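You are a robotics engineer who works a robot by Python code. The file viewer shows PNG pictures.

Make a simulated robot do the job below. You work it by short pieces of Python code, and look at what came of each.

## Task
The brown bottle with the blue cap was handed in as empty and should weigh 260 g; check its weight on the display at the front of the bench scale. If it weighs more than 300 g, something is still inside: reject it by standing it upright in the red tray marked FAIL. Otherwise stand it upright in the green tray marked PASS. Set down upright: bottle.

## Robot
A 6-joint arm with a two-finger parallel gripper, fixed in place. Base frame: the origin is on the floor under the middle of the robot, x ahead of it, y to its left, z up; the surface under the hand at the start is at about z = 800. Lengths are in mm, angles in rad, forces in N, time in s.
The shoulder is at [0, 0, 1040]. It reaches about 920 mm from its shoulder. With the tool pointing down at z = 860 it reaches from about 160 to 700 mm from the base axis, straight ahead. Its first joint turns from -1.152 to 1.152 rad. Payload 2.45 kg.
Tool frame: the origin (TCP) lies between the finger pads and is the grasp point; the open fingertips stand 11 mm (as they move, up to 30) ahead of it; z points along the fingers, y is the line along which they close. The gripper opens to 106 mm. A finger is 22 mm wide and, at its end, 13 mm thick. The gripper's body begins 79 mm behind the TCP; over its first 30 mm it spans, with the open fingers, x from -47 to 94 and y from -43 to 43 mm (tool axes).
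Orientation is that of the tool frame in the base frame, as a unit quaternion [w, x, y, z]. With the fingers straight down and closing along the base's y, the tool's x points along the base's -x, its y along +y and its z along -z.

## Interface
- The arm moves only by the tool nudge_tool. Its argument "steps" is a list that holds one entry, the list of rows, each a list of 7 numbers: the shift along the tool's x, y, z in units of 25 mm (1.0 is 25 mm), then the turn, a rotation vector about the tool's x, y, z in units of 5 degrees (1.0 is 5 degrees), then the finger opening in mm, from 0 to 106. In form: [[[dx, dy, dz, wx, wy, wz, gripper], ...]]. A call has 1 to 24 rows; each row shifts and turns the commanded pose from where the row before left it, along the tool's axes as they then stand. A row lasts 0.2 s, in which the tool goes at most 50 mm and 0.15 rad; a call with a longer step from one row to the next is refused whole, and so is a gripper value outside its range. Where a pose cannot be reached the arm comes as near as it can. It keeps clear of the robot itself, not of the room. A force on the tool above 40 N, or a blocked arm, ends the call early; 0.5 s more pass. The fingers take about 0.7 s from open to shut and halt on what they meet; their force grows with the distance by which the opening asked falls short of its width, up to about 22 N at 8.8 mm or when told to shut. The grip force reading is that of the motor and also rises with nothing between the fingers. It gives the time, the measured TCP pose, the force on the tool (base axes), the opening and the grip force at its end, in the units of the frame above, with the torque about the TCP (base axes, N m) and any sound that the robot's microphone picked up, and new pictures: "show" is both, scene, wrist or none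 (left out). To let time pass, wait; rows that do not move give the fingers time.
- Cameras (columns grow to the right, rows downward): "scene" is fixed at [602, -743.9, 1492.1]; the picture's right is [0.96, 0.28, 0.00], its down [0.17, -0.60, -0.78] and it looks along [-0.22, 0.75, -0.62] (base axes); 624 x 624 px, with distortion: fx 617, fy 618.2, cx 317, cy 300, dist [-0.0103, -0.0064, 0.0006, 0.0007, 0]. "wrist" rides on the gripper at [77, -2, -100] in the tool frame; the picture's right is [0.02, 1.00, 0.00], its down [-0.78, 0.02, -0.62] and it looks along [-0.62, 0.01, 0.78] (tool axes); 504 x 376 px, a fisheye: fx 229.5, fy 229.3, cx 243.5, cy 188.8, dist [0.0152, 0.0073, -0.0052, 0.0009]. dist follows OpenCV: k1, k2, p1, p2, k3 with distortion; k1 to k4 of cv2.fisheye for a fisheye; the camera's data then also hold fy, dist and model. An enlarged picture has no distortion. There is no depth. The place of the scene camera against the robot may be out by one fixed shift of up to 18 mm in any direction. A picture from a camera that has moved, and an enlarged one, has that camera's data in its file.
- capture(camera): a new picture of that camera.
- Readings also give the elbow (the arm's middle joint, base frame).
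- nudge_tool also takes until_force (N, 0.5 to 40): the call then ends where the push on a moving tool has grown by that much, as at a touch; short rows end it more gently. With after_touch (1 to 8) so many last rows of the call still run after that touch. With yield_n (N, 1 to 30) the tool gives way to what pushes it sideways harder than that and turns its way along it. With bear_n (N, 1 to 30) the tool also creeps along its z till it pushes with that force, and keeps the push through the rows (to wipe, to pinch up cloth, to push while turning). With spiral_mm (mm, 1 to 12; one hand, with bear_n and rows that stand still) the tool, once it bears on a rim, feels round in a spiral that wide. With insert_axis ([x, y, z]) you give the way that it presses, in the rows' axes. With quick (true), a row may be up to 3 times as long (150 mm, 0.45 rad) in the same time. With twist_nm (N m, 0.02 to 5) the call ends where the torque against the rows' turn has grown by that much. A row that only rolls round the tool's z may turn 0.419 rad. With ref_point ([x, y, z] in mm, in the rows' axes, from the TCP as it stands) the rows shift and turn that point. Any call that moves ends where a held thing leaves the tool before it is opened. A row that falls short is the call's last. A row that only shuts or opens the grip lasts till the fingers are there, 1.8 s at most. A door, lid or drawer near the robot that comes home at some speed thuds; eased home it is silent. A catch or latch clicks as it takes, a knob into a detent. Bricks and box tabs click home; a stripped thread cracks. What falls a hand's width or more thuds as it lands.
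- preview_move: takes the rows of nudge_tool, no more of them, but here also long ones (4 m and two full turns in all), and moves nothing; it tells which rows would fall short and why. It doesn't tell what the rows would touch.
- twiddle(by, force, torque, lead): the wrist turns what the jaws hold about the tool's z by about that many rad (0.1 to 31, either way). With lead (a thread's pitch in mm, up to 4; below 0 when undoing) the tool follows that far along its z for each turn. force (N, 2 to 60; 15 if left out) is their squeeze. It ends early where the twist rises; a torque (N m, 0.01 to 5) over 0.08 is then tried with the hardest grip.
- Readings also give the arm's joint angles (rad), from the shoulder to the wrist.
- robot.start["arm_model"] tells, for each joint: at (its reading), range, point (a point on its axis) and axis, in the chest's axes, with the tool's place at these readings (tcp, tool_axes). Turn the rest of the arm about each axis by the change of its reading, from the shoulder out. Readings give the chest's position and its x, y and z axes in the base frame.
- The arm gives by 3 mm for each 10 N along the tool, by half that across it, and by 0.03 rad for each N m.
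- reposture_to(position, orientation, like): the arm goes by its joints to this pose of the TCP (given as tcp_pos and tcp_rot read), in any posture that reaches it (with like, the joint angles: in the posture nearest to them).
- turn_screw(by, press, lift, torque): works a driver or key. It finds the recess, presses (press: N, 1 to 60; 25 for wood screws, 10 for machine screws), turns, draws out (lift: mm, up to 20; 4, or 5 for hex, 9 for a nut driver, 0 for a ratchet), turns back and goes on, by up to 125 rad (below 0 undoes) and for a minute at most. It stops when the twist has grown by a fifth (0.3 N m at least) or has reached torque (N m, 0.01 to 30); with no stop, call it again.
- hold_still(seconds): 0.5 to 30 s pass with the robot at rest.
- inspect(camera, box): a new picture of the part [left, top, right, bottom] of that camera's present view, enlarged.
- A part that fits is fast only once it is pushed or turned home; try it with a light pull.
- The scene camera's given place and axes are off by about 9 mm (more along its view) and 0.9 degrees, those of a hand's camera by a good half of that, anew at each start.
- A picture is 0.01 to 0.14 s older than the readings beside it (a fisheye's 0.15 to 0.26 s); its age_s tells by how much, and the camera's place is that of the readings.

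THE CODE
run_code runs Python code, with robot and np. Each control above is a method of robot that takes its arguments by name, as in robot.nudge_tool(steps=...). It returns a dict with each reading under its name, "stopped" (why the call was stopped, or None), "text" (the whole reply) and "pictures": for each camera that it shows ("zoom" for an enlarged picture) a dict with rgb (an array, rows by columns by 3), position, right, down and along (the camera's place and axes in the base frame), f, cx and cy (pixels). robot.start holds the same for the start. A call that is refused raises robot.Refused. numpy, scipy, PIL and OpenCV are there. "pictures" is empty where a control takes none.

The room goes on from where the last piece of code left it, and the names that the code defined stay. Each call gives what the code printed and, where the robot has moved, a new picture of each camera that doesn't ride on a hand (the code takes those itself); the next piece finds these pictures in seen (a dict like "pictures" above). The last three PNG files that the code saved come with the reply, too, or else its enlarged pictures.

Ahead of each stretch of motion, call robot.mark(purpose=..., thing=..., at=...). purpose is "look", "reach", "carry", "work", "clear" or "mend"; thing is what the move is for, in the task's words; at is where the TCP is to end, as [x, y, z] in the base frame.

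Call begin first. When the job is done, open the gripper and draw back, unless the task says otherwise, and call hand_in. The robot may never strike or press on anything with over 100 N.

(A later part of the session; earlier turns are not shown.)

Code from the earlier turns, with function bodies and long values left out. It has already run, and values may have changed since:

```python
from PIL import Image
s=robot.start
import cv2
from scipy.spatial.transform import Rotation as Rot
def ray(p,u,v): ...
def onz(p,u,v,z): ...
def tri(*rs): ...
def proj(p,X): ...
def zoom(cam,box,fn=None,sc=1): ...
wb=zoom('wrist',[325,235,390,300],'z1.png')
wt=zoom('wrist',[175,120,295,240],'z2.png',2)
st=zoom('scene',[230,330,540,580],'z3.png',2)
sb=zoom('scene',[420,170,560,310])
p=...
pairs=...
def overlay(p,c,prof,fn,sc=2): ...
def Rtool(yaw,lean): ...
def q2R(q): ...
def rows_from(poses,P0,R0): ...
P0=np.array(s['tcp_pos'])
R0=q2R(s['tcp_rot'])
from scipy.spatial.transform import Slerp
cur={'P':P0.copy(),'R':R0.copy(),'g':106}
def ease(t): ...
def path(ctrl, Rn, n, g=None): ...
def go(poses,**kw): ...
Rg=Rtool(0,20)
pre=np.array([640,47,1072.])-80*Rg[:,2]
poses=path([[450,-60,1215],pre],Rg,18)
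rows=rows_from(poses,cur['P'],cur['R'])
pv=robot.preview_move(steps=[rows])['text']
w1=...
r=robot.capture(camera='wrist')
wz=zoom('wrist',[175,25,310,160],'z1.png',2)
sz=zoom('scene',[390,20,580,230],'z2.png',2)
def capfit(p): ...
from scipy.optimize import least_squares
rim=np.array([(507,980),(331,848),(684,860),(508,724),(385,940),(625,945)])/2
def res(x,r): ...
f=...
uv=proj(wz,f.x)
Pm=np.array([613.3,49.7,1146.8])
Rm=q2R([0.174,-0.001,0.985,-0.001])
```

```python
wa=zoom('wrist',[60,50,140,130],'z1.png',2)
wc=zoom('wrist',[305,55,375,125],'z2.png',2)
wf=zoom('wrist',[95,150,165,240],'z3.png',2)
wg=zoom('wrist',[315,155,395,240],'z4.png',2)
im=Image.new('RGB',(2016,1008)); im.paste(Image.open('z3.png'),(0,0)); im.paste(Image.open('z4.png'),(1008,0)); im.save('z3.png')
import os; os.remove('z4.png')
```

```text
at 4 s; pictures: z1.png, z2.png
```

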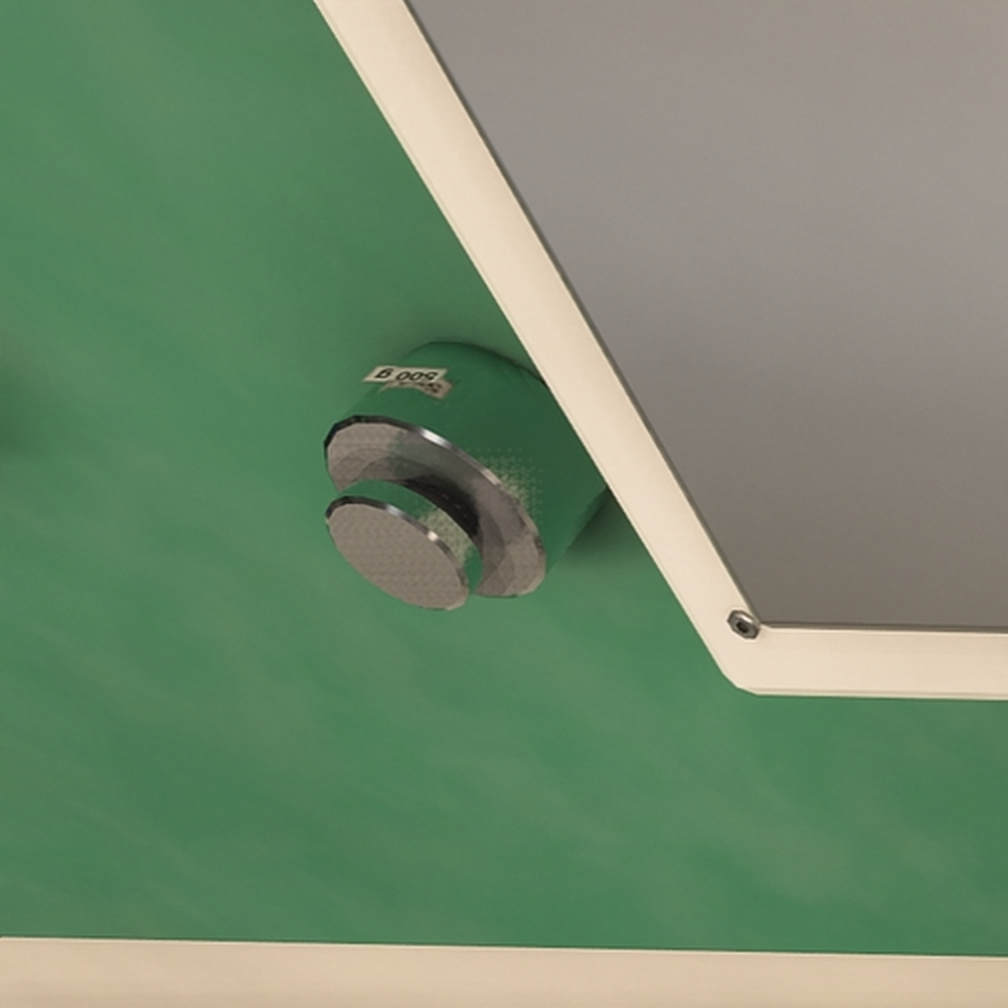

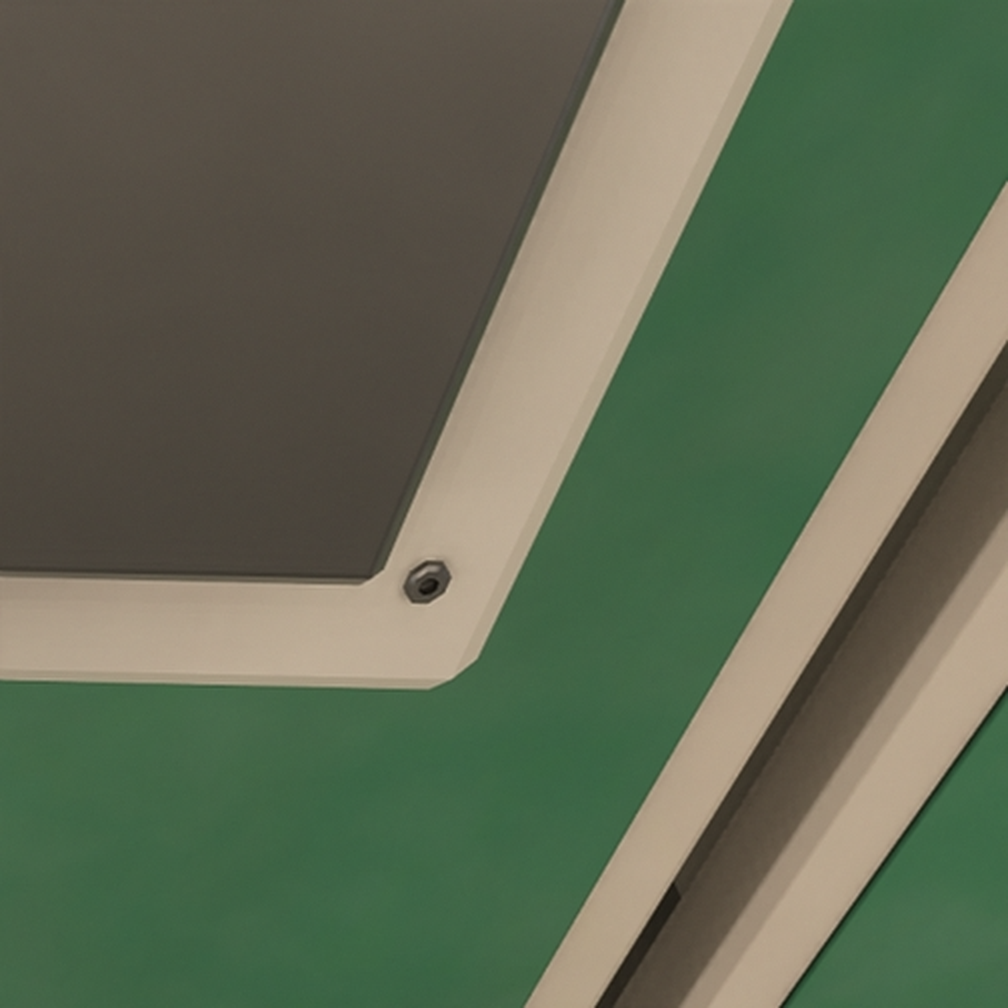

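```python
w0=s['pictures'].get('wrist') or p
w0=dict(position=np.array([148.9,-259.,1308.2]),right=np.array([-0.0232,0.9998,-0.0011]),down=np.array([0.7829,0.0188,0.6219]),along=np.array([0.6217,0.0135,-0.7831]),f=229.5,fy=229.3,cx=243.5,cy=188.8,dist=np.array([0.0152,0.0073,-0.0052,0.0009]),model='fisheye')
obs={}
def add(n,cam,p,u,v,w=1): obs.setdefault(n,[]).append((cam,p,u,v,w))
for k,(a,b) in pairs.items():
    add(k,'w',wt,a[0]/2,a[1]/2); add(k,'s',st,b[0]/2,b[1]/2)
add('cap','w',wz,*uv); add('cap','w',wb,286,384); add('cap','s',sb,370,110)
add('scr2','w',wa,743/2,626/2); add('scr2','s',st,1137/2,362/2); add('scr2','w',w0,549.5/2,511/2,0.4)
add('scr3','w',wc,428/2,584/2); add('scr3','s',sb,443,321)
add('wt','w',wa,397/2,555/2); add('wt','s',st,1152/2,791/2); add('wt','w',w0,470/2,484/2,0.3)
names=list(obs)
def fix(p,x):
    B=np.array([p['right'],p['down'],p['along']]).T
    q=dict(p); q['position']=p['position']+B@x[:3]; B2=B@Rot.from_rotvec(x[3:]).as_matrix()
    q['right'],q['down'],q['along']=B2.T; return q
def resid(x):
    cs={'w':x[:6],'s':x[6:12]}; out=[]
    for i,n in enumerate(names):
        X=x[12+3*i:15+3*i]
        for cam,p,u,v,w in obs[n]:
            o,d=ray(fix(p,cs[cam]),u,v); out+=list(np.cross(X-o,d)/np.linalg.norm(X-o)/0.0015*w)
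    out+=list(x[:3]/3)+list(x[3:6]/0.006)+list(x[6:9]/9)+list(x[9:12]/0.01)
    out.append((x[12+3*names.index('bolt')+2]-805)/4)
    # near fingertip in the scene picture
    o,d=ray(fix(sz,cs['s']),652/2,908/2); out+=list(np.cross(Pm+Rm@np.array([0,-64,9])-o,d)/2.5)
    # fingertips symmetric in the wrist picture
    q=fix(w1,cs['w']); ys=[]
    for u,v in((285.5,362),(668,367.5)):
        o,d=ray(q,u/2,v/2); o=Rm.T@(o-Pm); d=Rm.T@d; ys.append(o-d*o[0]/d[0])
    out.append((ys[0][1]+ys[1][1])/2/1.0)
    return np.array(out)
x0=np.r_[np.zeros(12),np.concatenate([tri(*[ray(p,u,v) for _,p,u,v,w in obs[n]])[0] for n in names])]
f=least_squares(resid,x0,x_scale='jac'); cal=f.x
print(f.cost,cal[:3].round(1),np.degrees(cal[3:6]).round(2),cal[6:9].round(1),np.degrees(cal[9:12]).round(2))
sd=np.sqrt(np.diag(np.linalg.inv(f.jac.T@f.jac)))
PT={n:cal[12+3*i:15+3*i] for i,n in enumerate(names)}
for i,n in enumerate(names): print(n,PT[n].round(1),sd[12+3*i:15+3*i].round(1))
T=np.mean([PT[n] for n in names[:4]],axis=0); print('tray',T)
c=PT['cap']
overlay(fix(sb,cal[6:12]),c,[(c[2],23.5),(c[2]-25,23.5),(c[2]-62,35),(c[2]-136,34.5)],'z1.png',1)
overlay(fix(wz,cal[:6]),c,[(c[2],23.5),(c[2]-25,23.5),(c[2]-62,35),(c[2]-136,34.5)],'z2.png',2)
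```

```text
6.895077480955954 [ 2.7 -1.6  5.4] [ 0.51 -0.22 -0.07] [ 0.6 -2.3  2.2] [ 0.15 -0.07  0.27]
tray near-right(-x,-y) [ 405.7 -389.6  831.9] [3.1 2.2 3.2]
tray(-x,+y) [ 388.4 -191.8  833.3] [3.  2.2 3.1]
tray(+x,+y) [ 536.5 -180.1  835.9] [2.9 2.3 2.9]
tray(+x,-y) [ 553.4 -378.2  833.8] [3.1 2.3 3.1]
screw [ 408.6 -156.8  919.9] [2.7 1.9 2.7]
bolt [ 678.5 -183.8  808.4] [3.1 2.6 2.8]
floor(+x,+y) [ 526.5 -190.5  811.6] [3.  2.4 3. ]
cap [ 638.7   51.3 1078.4] [2.5 1.  2.2]
scr2 [ 688.6 -156.5  919.1] [2.4 2.2 2.4]
scr3 [687.4 196.  918.3] [3.2 2.7 4.1]
wt [ 707.4 -272.5  862.6] [2.7 2.6 2.8]
tray [ 470.99891683 -284.94490727  833.73638856]
at 4 s; pictures: z1.png, z2.png
```

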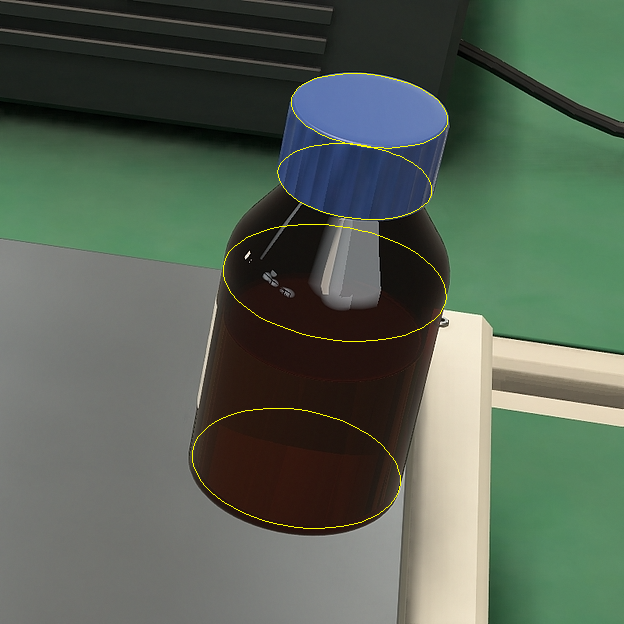

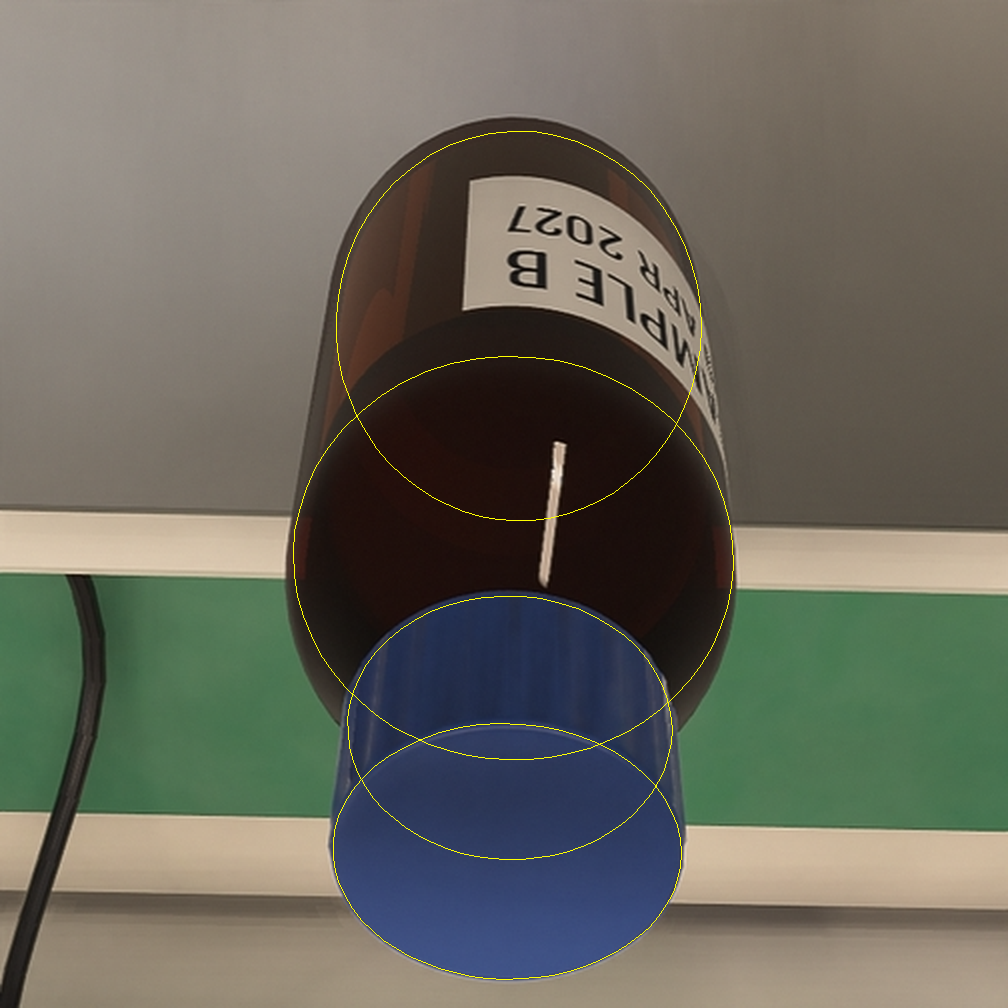

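```python
cur['P']=np.array([612.9,49.5,1146.8])
G=np.array([638.7,51.3,1066.])-11*Rg[:,2]; print(G)
robot.mark(purpose='reach',thing='brown bottle with the blue cap',at=[float(x) for x in G])
poses=path([G],Rg,7,g=76)
poses+= [(G,Rg,62),(G,Rg,50),(G,Rg,0),(G,Rg,0)]
r=go(poses)
w2=robot.capture(camera='wrist')['pictures']['wrist']
Image.fromarray(w2['rgb']).resize((1008,752),Image.LANCZOS).save('w1.png')
sz2=zoom('scene',[430,140,570,300],'z2.png',1.5)
```

```text
[ 634.93777842   51.3        1076.33661883]
time_s: 7.2
tcp_pos: [633.9, 50.9, 1077.2]
tcp_rot: [0.176, -0.001, 0.984, -0.001]
wrist_force: [-0.1, -0.8, -0.1]
mean force: [-0.24, -0.44, 0.11]
ft_torque: [0.02, -0.03, 0.03]
grip_width: 46.4
finger_force: 21.5
joint angles: [-0.091, 0.578, 0.0, 1.613, -0.035, 1.22, 0.096]
elbow: [171.8, 16.3, 1300.4]
joints allow a turn about the tool's z of: [2.793, -2.967]
chest position: [0.3, 0.1, 1040.8]
chest axes: [[1.0, 0.0, 0.0], [0.0, 1.0, 0.0], [0.0, 0.0, 1.0]]
at 7 s; pictures: scene, w1.png, z2.png
```

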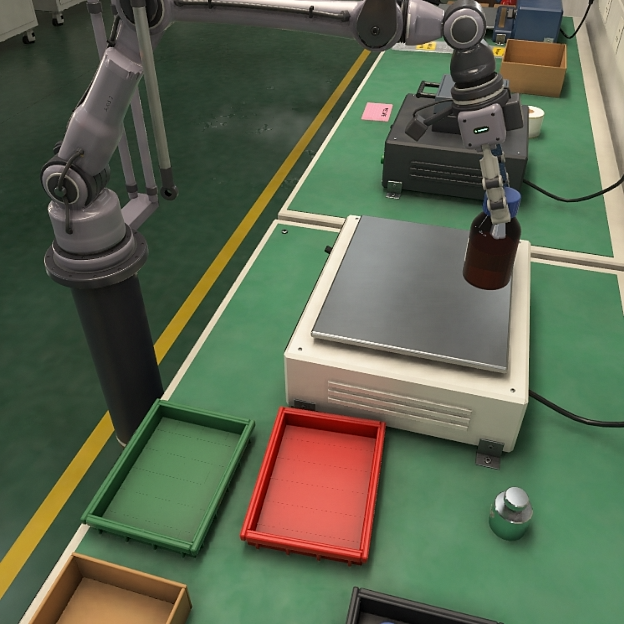

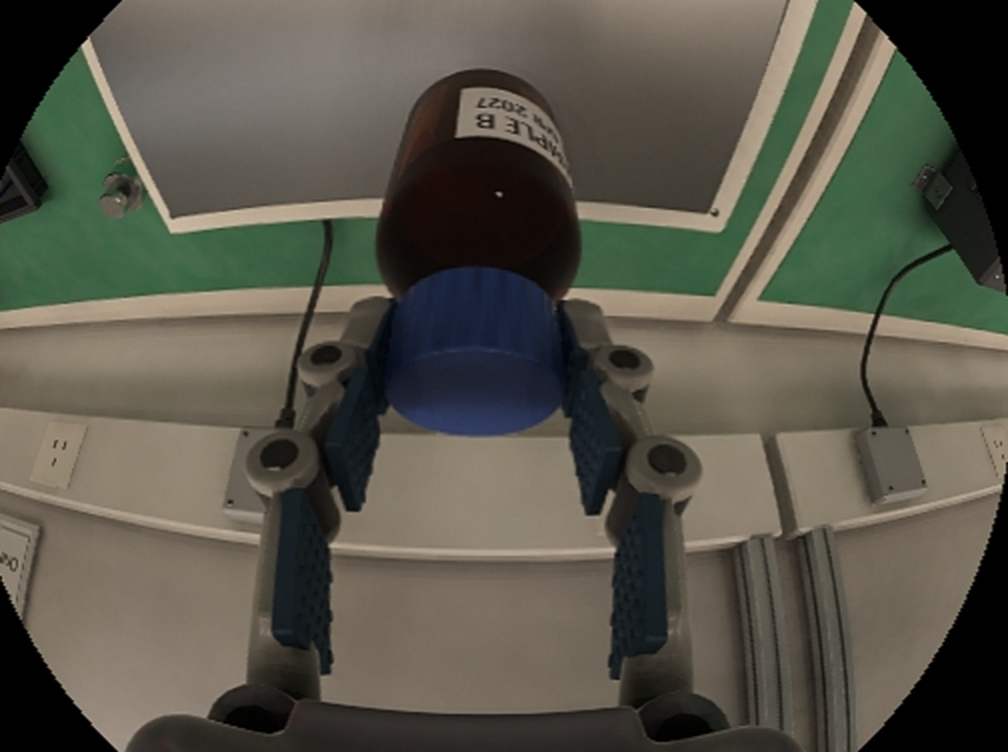

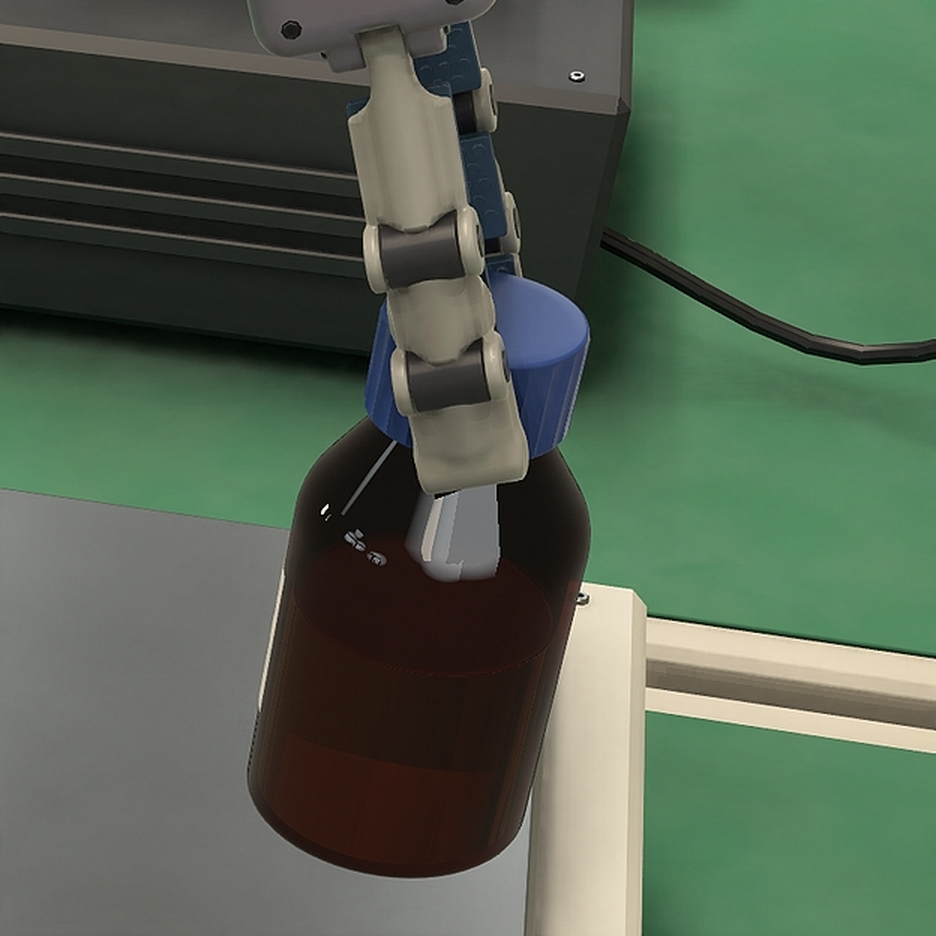

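```python
A=np.array([467.5,-285,972.])
poses=path([G+[0,0,95],[560,-130,1150],[467.5,-300,1190],[467.5,-285,1110],A],Rg,24,g=0)
for P,R,g in poses: print(P.round(),'base over plate',round(P[2]-G[2]),'side gap',round(-172-(P[1]+36)))
rows=rows_from(poses,cur['P'],cur['R']); print(max(np.linalg.norm(r[:3])*25 for r in rows))
pv=robot.preview_move(steps=[rows])['text']; print(pv)
```

```text
[ 635.   51. 1079.] base over plate 2 side gap -259
[ 635.   51. 1085.] base over plate 9 side gap -259
[ 633.   47. 1096.] base over plate 20 side gap -255
[ 630.   40. 1109.] base over plate 33 side gap -248
[ 624.   26. 1121.] base over plate 45 side gap -234
[ 615.    6. 1132.] base over plate 55 side gap -214
[ 605.  -17. 1140.] base over plate 63 side gap -191
[ 593.  -43. 1146.] base over plate 69 side gap -165
[ 580.  -71. 1150.] base over plate 74 side gap -137
[ 566. -101. 1153.] base over plate 77 side gap -107
[ 551. -132. 1154.] base over plate 78 side gap -76
[ 535. -164. 1153.] base over plate 77 side gap -44
[ 519. -195. 1149.] base over plate 73 side gap -13
[ 504. -224. 1141.] base over plate 64 side gap 16
[ 490. -251. 1126.] base over plate 50 side gap 43
[ 479. -270. 1104.] base over plate 27 side gap 62
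[ 472. -280. 1077.] base over plate 1 side gap 72
[ 469. -284. 1051.] base over plate -25 side gap 76
[ 468. -285. 1028.] base over plate -49 side gap 77
[ 468. -285. 1008.] base over plate -68 side gap 77
[ 468. -285.  993.] base over plate -84 side gap 77
[ 468. -285.  981.] base over plate -95 side gap 77
[ 468. -285.  974.] base over plate -102 side gap 77
[ 468. -285.  972.] base over plate -104 side gap 77
35.16839382102436
every row is in reach
at 7 s; pictures: scene
```

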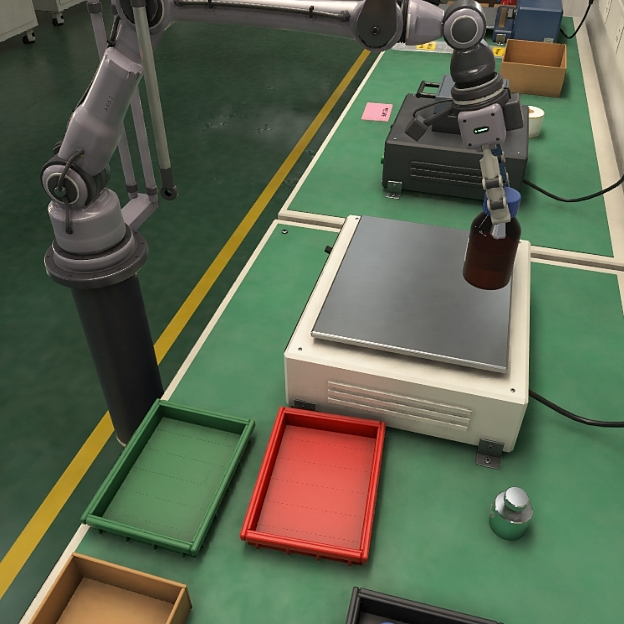

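```python
A=np.array([467.5,-285,964.])
poses=path([G+[0,0,95],[560,-130,1150],[467.5,-300,1190],[467.5,-285,1110],A],Rg,22,g=0)+[(A,Rg,0)]*2
robot.mark(purpose='carry',thing='brown bottle with the blue cap',at=[467.5,-285,945])
r=go(poses)
w3=robot.capture(camera='wrist')['pictures']['wrist']
Image.fromarray(w3['rgb']).resize((1008,752),Image.LANCZOS).save('w1.png')
sz3=zoom('scene',[220,340,440,570],'z2.png',1.5)
wd=zoom('wrist',[400,20,500,140],'z3.png',1.5)
```

```text
time_s: 9.9
tcp_pos: [549.6, -134.3, 1155.8]
tcp_rot: [0.176, -0.002, 0.984, 0.001]
wrist_force: [0.1, -0.5, -0.2]
ft_torque: [0.05, 0.0, 0.02]
grip_width: 0.1
finger_force: 18.1
joint angles: [0.278, 0.337, 0.0, 1.457, 0.105, 1.232, -0.3]
elbow: [102.3, -26.0, 1335.6]
joints allow a turn about the tool's z of: [3.316, -2.618]
chest position: [0.3, -0.0, 1040.8]
chest axes: [[1.0, -0.0001, 0.0], [0.0001, 1.0, 0.0], [0.0, 0.0, 1.0]]
stopped in row 12: the held thing left the tool; the commanded pose is now the measured one
at 10 s; pictures: scene, w1.png, z2.png, z3.png
```

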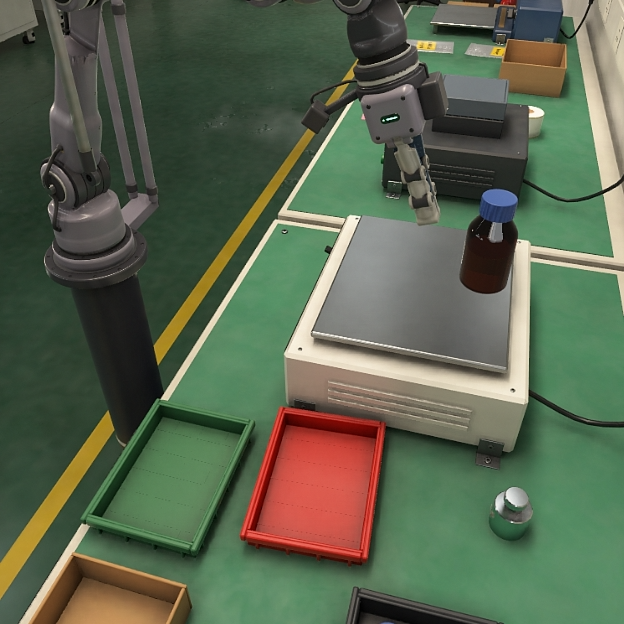

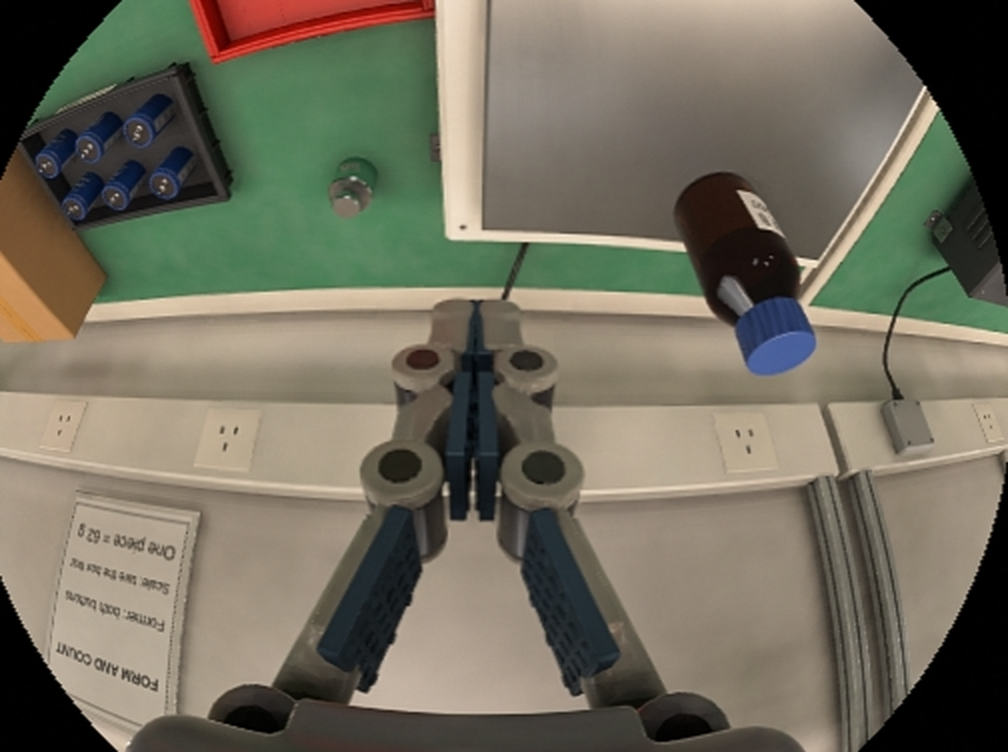

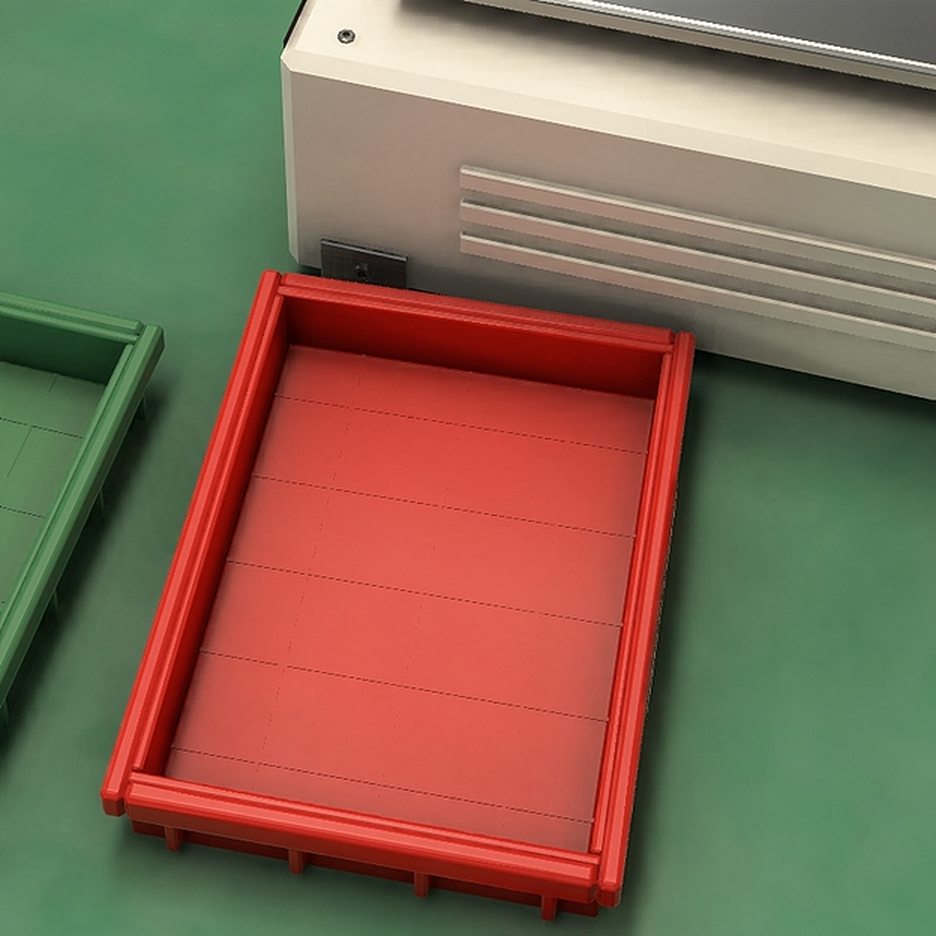

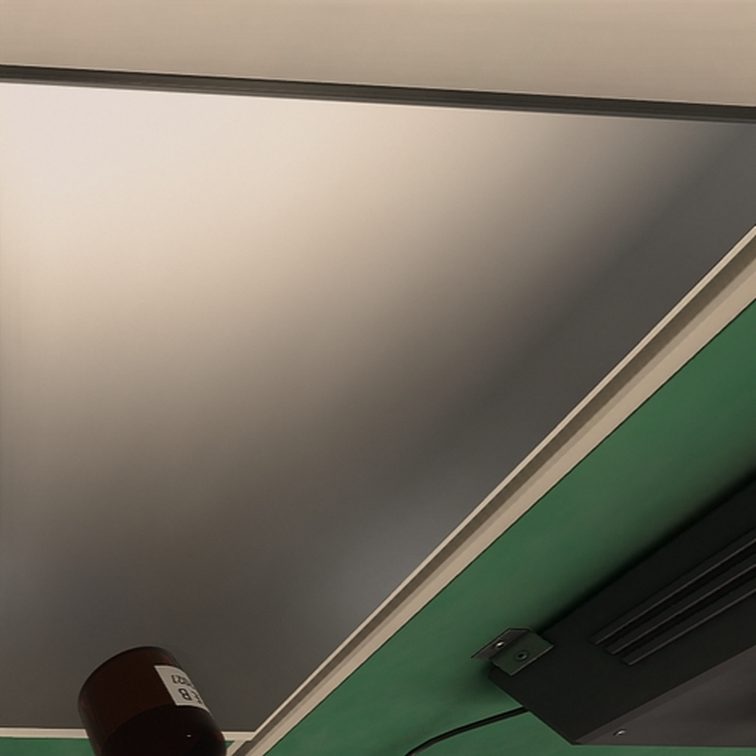

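```python
print(r['stopped'], {k:v for k,v in r.items() if k not in('text','pictures')})
sb2=zoom('scene',[420,170,560,310],'z1.png',1.5)
wb2=zoom('wrist',[320,75,430,195],'z2.png',2)
Image.fromarray(w2['rgb'][120:376,110:370]).resize((1040,1024),Image.BICUBIC).point(lambda v:min(255,int(v*1.7))).save('z3.png')
def tool_pt(p,u,v,x,P,R):
    o,d=ray(fix(p,cal[:6]),u,v); o=R.T@(o-P); d=R.T@d; return (o+d*(x-o[0])/d[0]).round(1)
P2=np.array([633.9,50.9,1077.2]);R2=q2R([0.176,-0.001,0.984,-0.001])
P3=np.array([549.6,-134.3,1155.8]);R3=q2R([0.176,-0.002,0.984,0.001])
for nm,p,P,R,pts in [('open',w1,Pm,Rm,[(248,718),(118,512),(188,401),(260,334),(690,728),(831,522),(765,409),(695,339)]),
                     ('cap',w2,P2,R2,[(245,718),(279,455),(325,355),(375,298),(690,728),(667,459),(623,359),(578,301)]),
                     ('shut',w3,P3,R3,[(245,718),(400,464),(422,359),(455,301),(690,728),(544,467),(526,360),(500,302)])]:
    print(nm,[tool_pt(p,u/2,v/2,14 if i%4<3 else 10,P,R)[1:].tolist() for i,(u,v) in enumerate(pts)])
```

```text
stopped in row 12: the held thing left the tool; the commanded pose is now the measured one {'stopped': 'stopped in row 12: the held thing left the tool; the commanded pose is now the measured one', 'time_s': 9.9, 'tcp_pos': [549.6, -134.3, 1155.8], 'tcp_rot': [0.176, -0.002, 0.984, 0.001], 'wrist_force': [0.1, -0.5, -0.2], 'ft_torque': [0.05, 0.0, 0.02], 'grip_width': 0.1, 'finger_force': 18.1, 'joint angles': [0.278, 0.337, 0.0, 1.457, 0.105, 1.232, -0.3], 'elbow': [102.3, -26.0, 1335.6], "joints allow a turn about the tool's z of": [3.316, -2.618], 'chest position': [0.3, -0.0, 1040.8], 'chest axes': [[1.0, -0.0001, 0.0], [0.0001, 1.0, 0.0], [0.0, 0.0, 1.0]], 'stopped in row 12': 'the held thing left the tool; the commanded pose is now the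 measured one'}
open [[-28.5, -87.5], [-68.0, -58.0], [-67.6, -25.0], [-63.7, 9.9], [29.2, -87.3], [68.5, -56.8], [67.8, -23.8], [63.3, 11.7]]
cap [[-28.7, -87.8], [-37.1, -40.7], [-36.9, -8.0], [-32.5, 28.3], [28.1, -87.7], [36.0, -39.7], [34.5, -7.5], [29.8, 28.6]]
shut [[-26.9, -86.3], [-11.2, -39.1], [-10.8, -6.6], [-5.3, 29.4], [30.7, -86.2], [14.7, -39.2], [13.5, -6.3], [8.3, 29.2]]
at 10 s; pictures: z1.png, z2.png, z3.png
```

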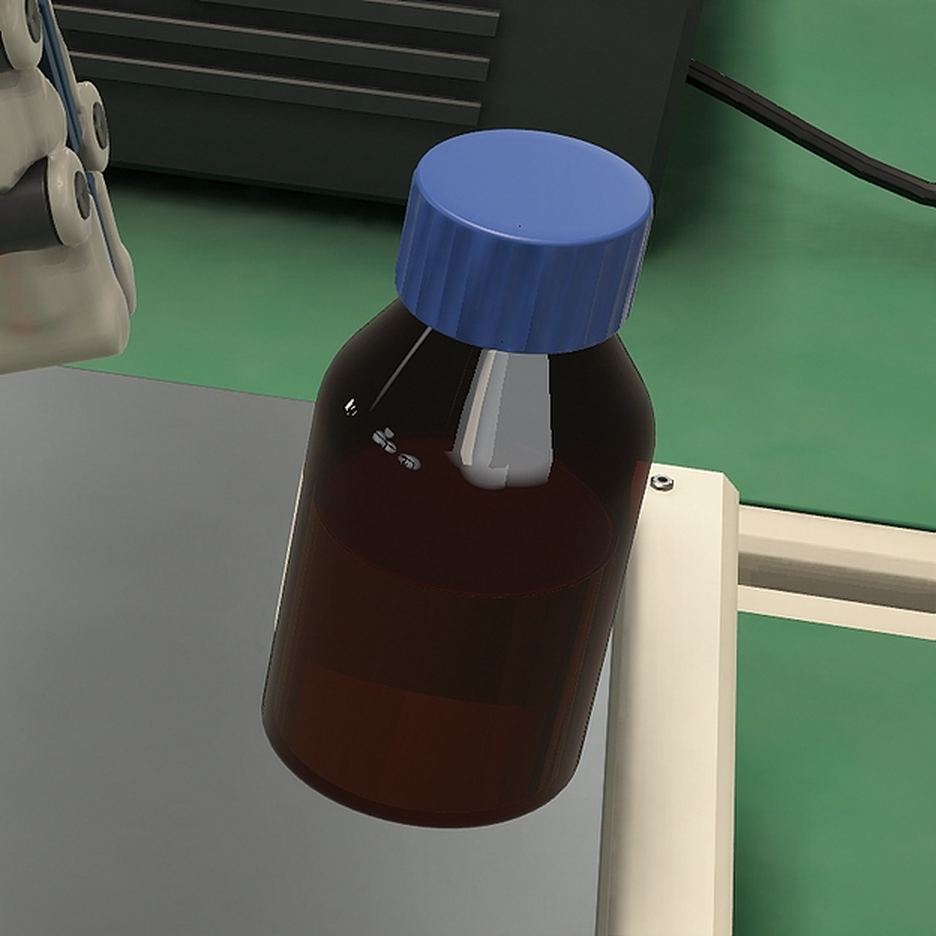

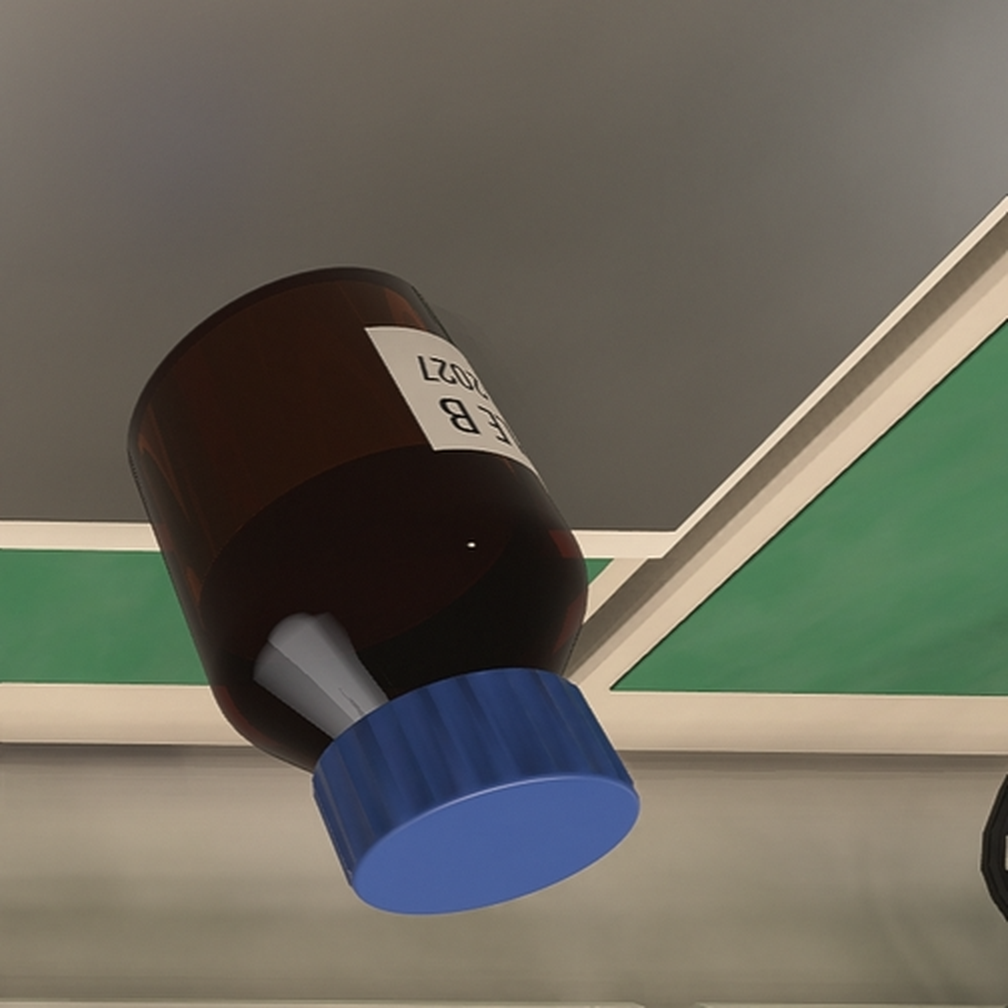

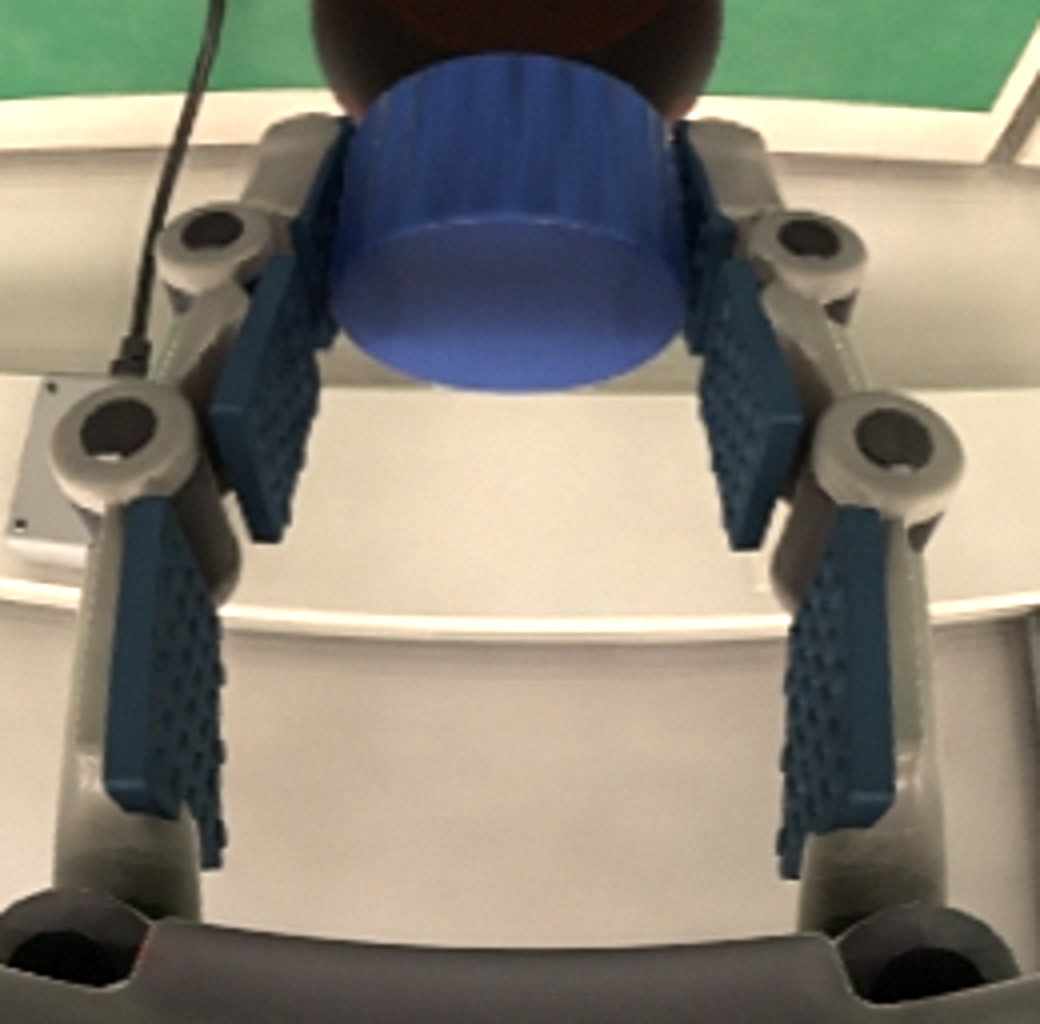

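```python
cS,cW=cal[6:12],cal[:6]
c2=onz(fix(sb2,cS),533/1.5,186/1.5,1078.4); print(c2,tri(ray(fix(sb2,cS),533/1.5,186/1.5),ray(fix(wb2,cW),496/2,844/2)))
overlay(fix(wb2,cW),c2,[(1078.4,24),(1053,24),(1016,36),(940,35.5)],'z2.png',2)
lean=52
Rb=Rtool(0,lean); Gb=np.array([c2[0],c2[1],997.]); 
Rp=Rtool(-20,lean); Ap=np.array([471,-285,866.])
pre=Gb-90*Rb[:,2]
poses=[(pre,Rb,106),(Gb,Rb,106),(Gb+[0,0,25],Rb,0),([520,-200,1030],Rtool(-15,lean),0),([471,-285,1000],Rp,0),(Ap,Rp,0),(Ap-[0,0,10],Rp,0),(Ap-120*Rp[:,2],Rp,100)]
print(robot.preview_move(steps=[rows_from(poses,cur['P'],cur['R'])])['text'])
# clearance of hand points from the bottle along the way in
def bot_r(z): return np.interp(z,[939,1016,1050,1053,1078.4],[36,36,21,24,24])
def hand_pts(g):
    tip=np.interp(g,[0,47,72,106],[30,30,26,11]); pts=[]
    for sy in(-1,1):
        for x in(-11,11):
            for z in np.linspace(tip-70,tip,8):
                for y in (g/2,g/2+13): pts.append((x,sy*y,z))
    for x in np.linspace(-47,47,11):
        for y in(-43,-20,0,20,43): pts.append((x,y,-79))
    for y in(-14,0,14): pts+=[(89,y,-97),(100,y,-111),(68,y,-103)]
    return np.array(pts,float)
def clear(P,R,g,c):
    W=P+hand_pts(g)@R.T; dz=np.maximum(W[:,2]-1078.4,0); dr=np.maximum(np.linalg.norm(W[:,:2]-c[:2],axis=1)-bot_r(W[:,2]),0)
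    return np.hypot(dz,dr).min().round(1),W[:,2].min().round()
ps=path([[515,-20,1125],Gb-150*Rb[:,2]+[0,12,0],Gb-90*Rb[:,2],Gb],Rb,16,g=106)
sl=Slerp([0,1],Rot.from_matrix([cur['R'],Rb]))
ps=[(P,sl(ease(min(1,(i+1)/11))).as_matrix(),min(106,22*(i+1))) for i,(P,R,g) in enumerate(ps)]
for P,R,g in ps: print(P.round(),g,clear(P,R,g,c2))
rows=rows_from(ps,cur['P'],cur['R']); print(max(np.linalg.norm(r[:3])*25 for r in rows),max(np.linalg.norm(r[3:6])*5 for r in rows))
print(robot.preview_move(steps=[rows])['text'])
```

```text
[ 635.04158837   41.17791242 1078.4       ] (array([ 635.7,   48.9, 1076. ]), [np.float64(1.5), np.float64(1.5)])
every row is in reach
[ 549. -132. 1155.] 22 (np.float64(148.0), np.float64(1123.0))
[ 546. -123. 1153.] 44 (np.float64(132.0), np.float64(1121.0))
[ 543. -110. 1149.] 66 (np.float64(114.7), np.float64(1120.0))
[ 538.  -92. 1143.] 88 (np.float64(100.7), np.float64(1121.0))
[ 534.  -70. 1136.] 106 (np.float64(91.6), np.float64(1121.0))
[ 530.  -45. 1127.] 106 (np.float64(82.4), np.float64(1111.0))
[ 529.  -19. 1114.] 106 (np.float64(75.9), np.float64(1099.0))
[ 532.    7. 1098.] 106 (np.float64(68.5), np.float64(1083.0))
[ 544.   27. 1079.] 106 (np.float64(61.3), np.float64(1063.0))
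[ 561.   37. 1058.] 106 (np.float64(52.1), np.float64(1043.0))
[ 581.   41. 1040.] 106 (np.float64(40.9), np.float64(1025.0))
[ 599.   42. 1025.] 106 (np.float64(25.3), np.float64(1010.0))
[ 614.   41. 1013.] 106 (np.float64(17.0), np.float64(998.0))
[ 626.   41. 1004.] 106 (np.float64(17.0), np.float64(989.0))
[633.  41. 999.] 106 (np.float64(13.2), np.float64(983.0))
[635.  41. 997.] 106 (np.float64(10.3), np.float64(982.0))
30.29971493141882 4.514144537260181
every row is in reach
at 10 s; pictures: scene, z2.png
```

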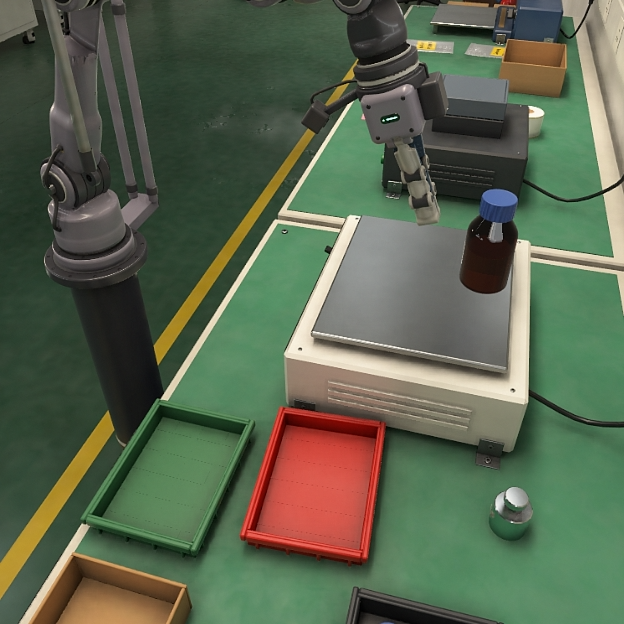

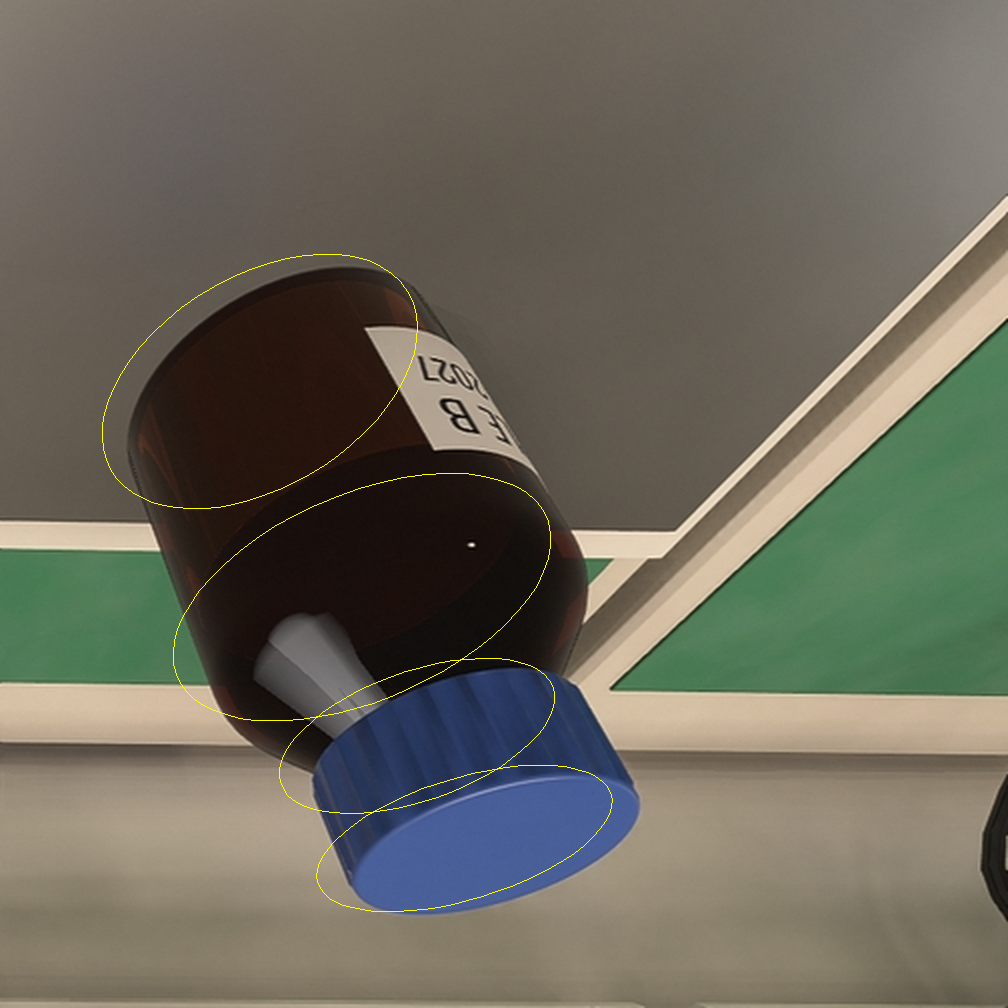

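```python
Gb=np.array([635.,43.5,997.]); pre=Gb-85*Rb[:,2]
ps=path([[520,-20,1125],pre-45*Rb[:,2]+[0,4,0],pre],Rb,13,g=106)
ps=[(P,sl(ease(min(1,(i+1)/11))).as_matrix(),min(106,22*(i+1))) for i,(P,R,g) in enumerate(ps)]
print([clear(P,R,g,c2)[0] for P,R,g in ps])
robot.mark(purpose='mend',thing='brown bottle with the blue cap',at=[float(x) for x in pre])
r=go(ps)
w4=robot.capture(camera='wrist')['pictures']['wrist']
Image.fromarray(w4['rgb']).resize((1008,752),Image.LANCZOS).save('w1.png')
u,v=proj(w4,[635,43,1010]); print(u,v)
wz4=zoom('wrist',[int(u-110),int(v-100),int(u+110),int(v+120)])
overlay(fix(wz4,cW),c2,[(1078.4,24),(1053,24),(1016,36),(940,35.5)],'z2.png',2)
```

```text
[np.float64(147.7), np.float64(130.8), np.float64(112.3), np.float64(97.0), np.float64(86.8), np.float64(76.8), np.float64(70.1), np.float64(64.8), np.float64(62.9), np.float64(61.8), np.float64(56.0), np.float64(50.0), np.float64(50.1)]
time_s: 13.0
tcp_pos: [566.4, 44.8, 1046.9]
tcp_rot: [0.438, 0.0, 0.899, -0.001]
wrist_force: [-0.1, -0.2, -0.6]
ft_torque: [-0.01, -0.03, 0.04]
grip_width: 106.1
finger_force: 0.1
joint angles: [-0.115, 0.169, 0.0, 2.162, -0.143, 0.674, 0.183]
elbow: [50.7, 6.7, 1347.2]
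joints allow a turn about the tool's z of: [2.793, -3.142]
chest position: [0.3, 0.1, 1040.8]
chest axes: [[1.0, 0.0, 0.0], [0.0, 1.0, 0.0], [0.0, 0.0, 1.0]]
241.0489096678503 142.52892903499426
at 13 s; pictures: scene, w1.png, z2.png
```

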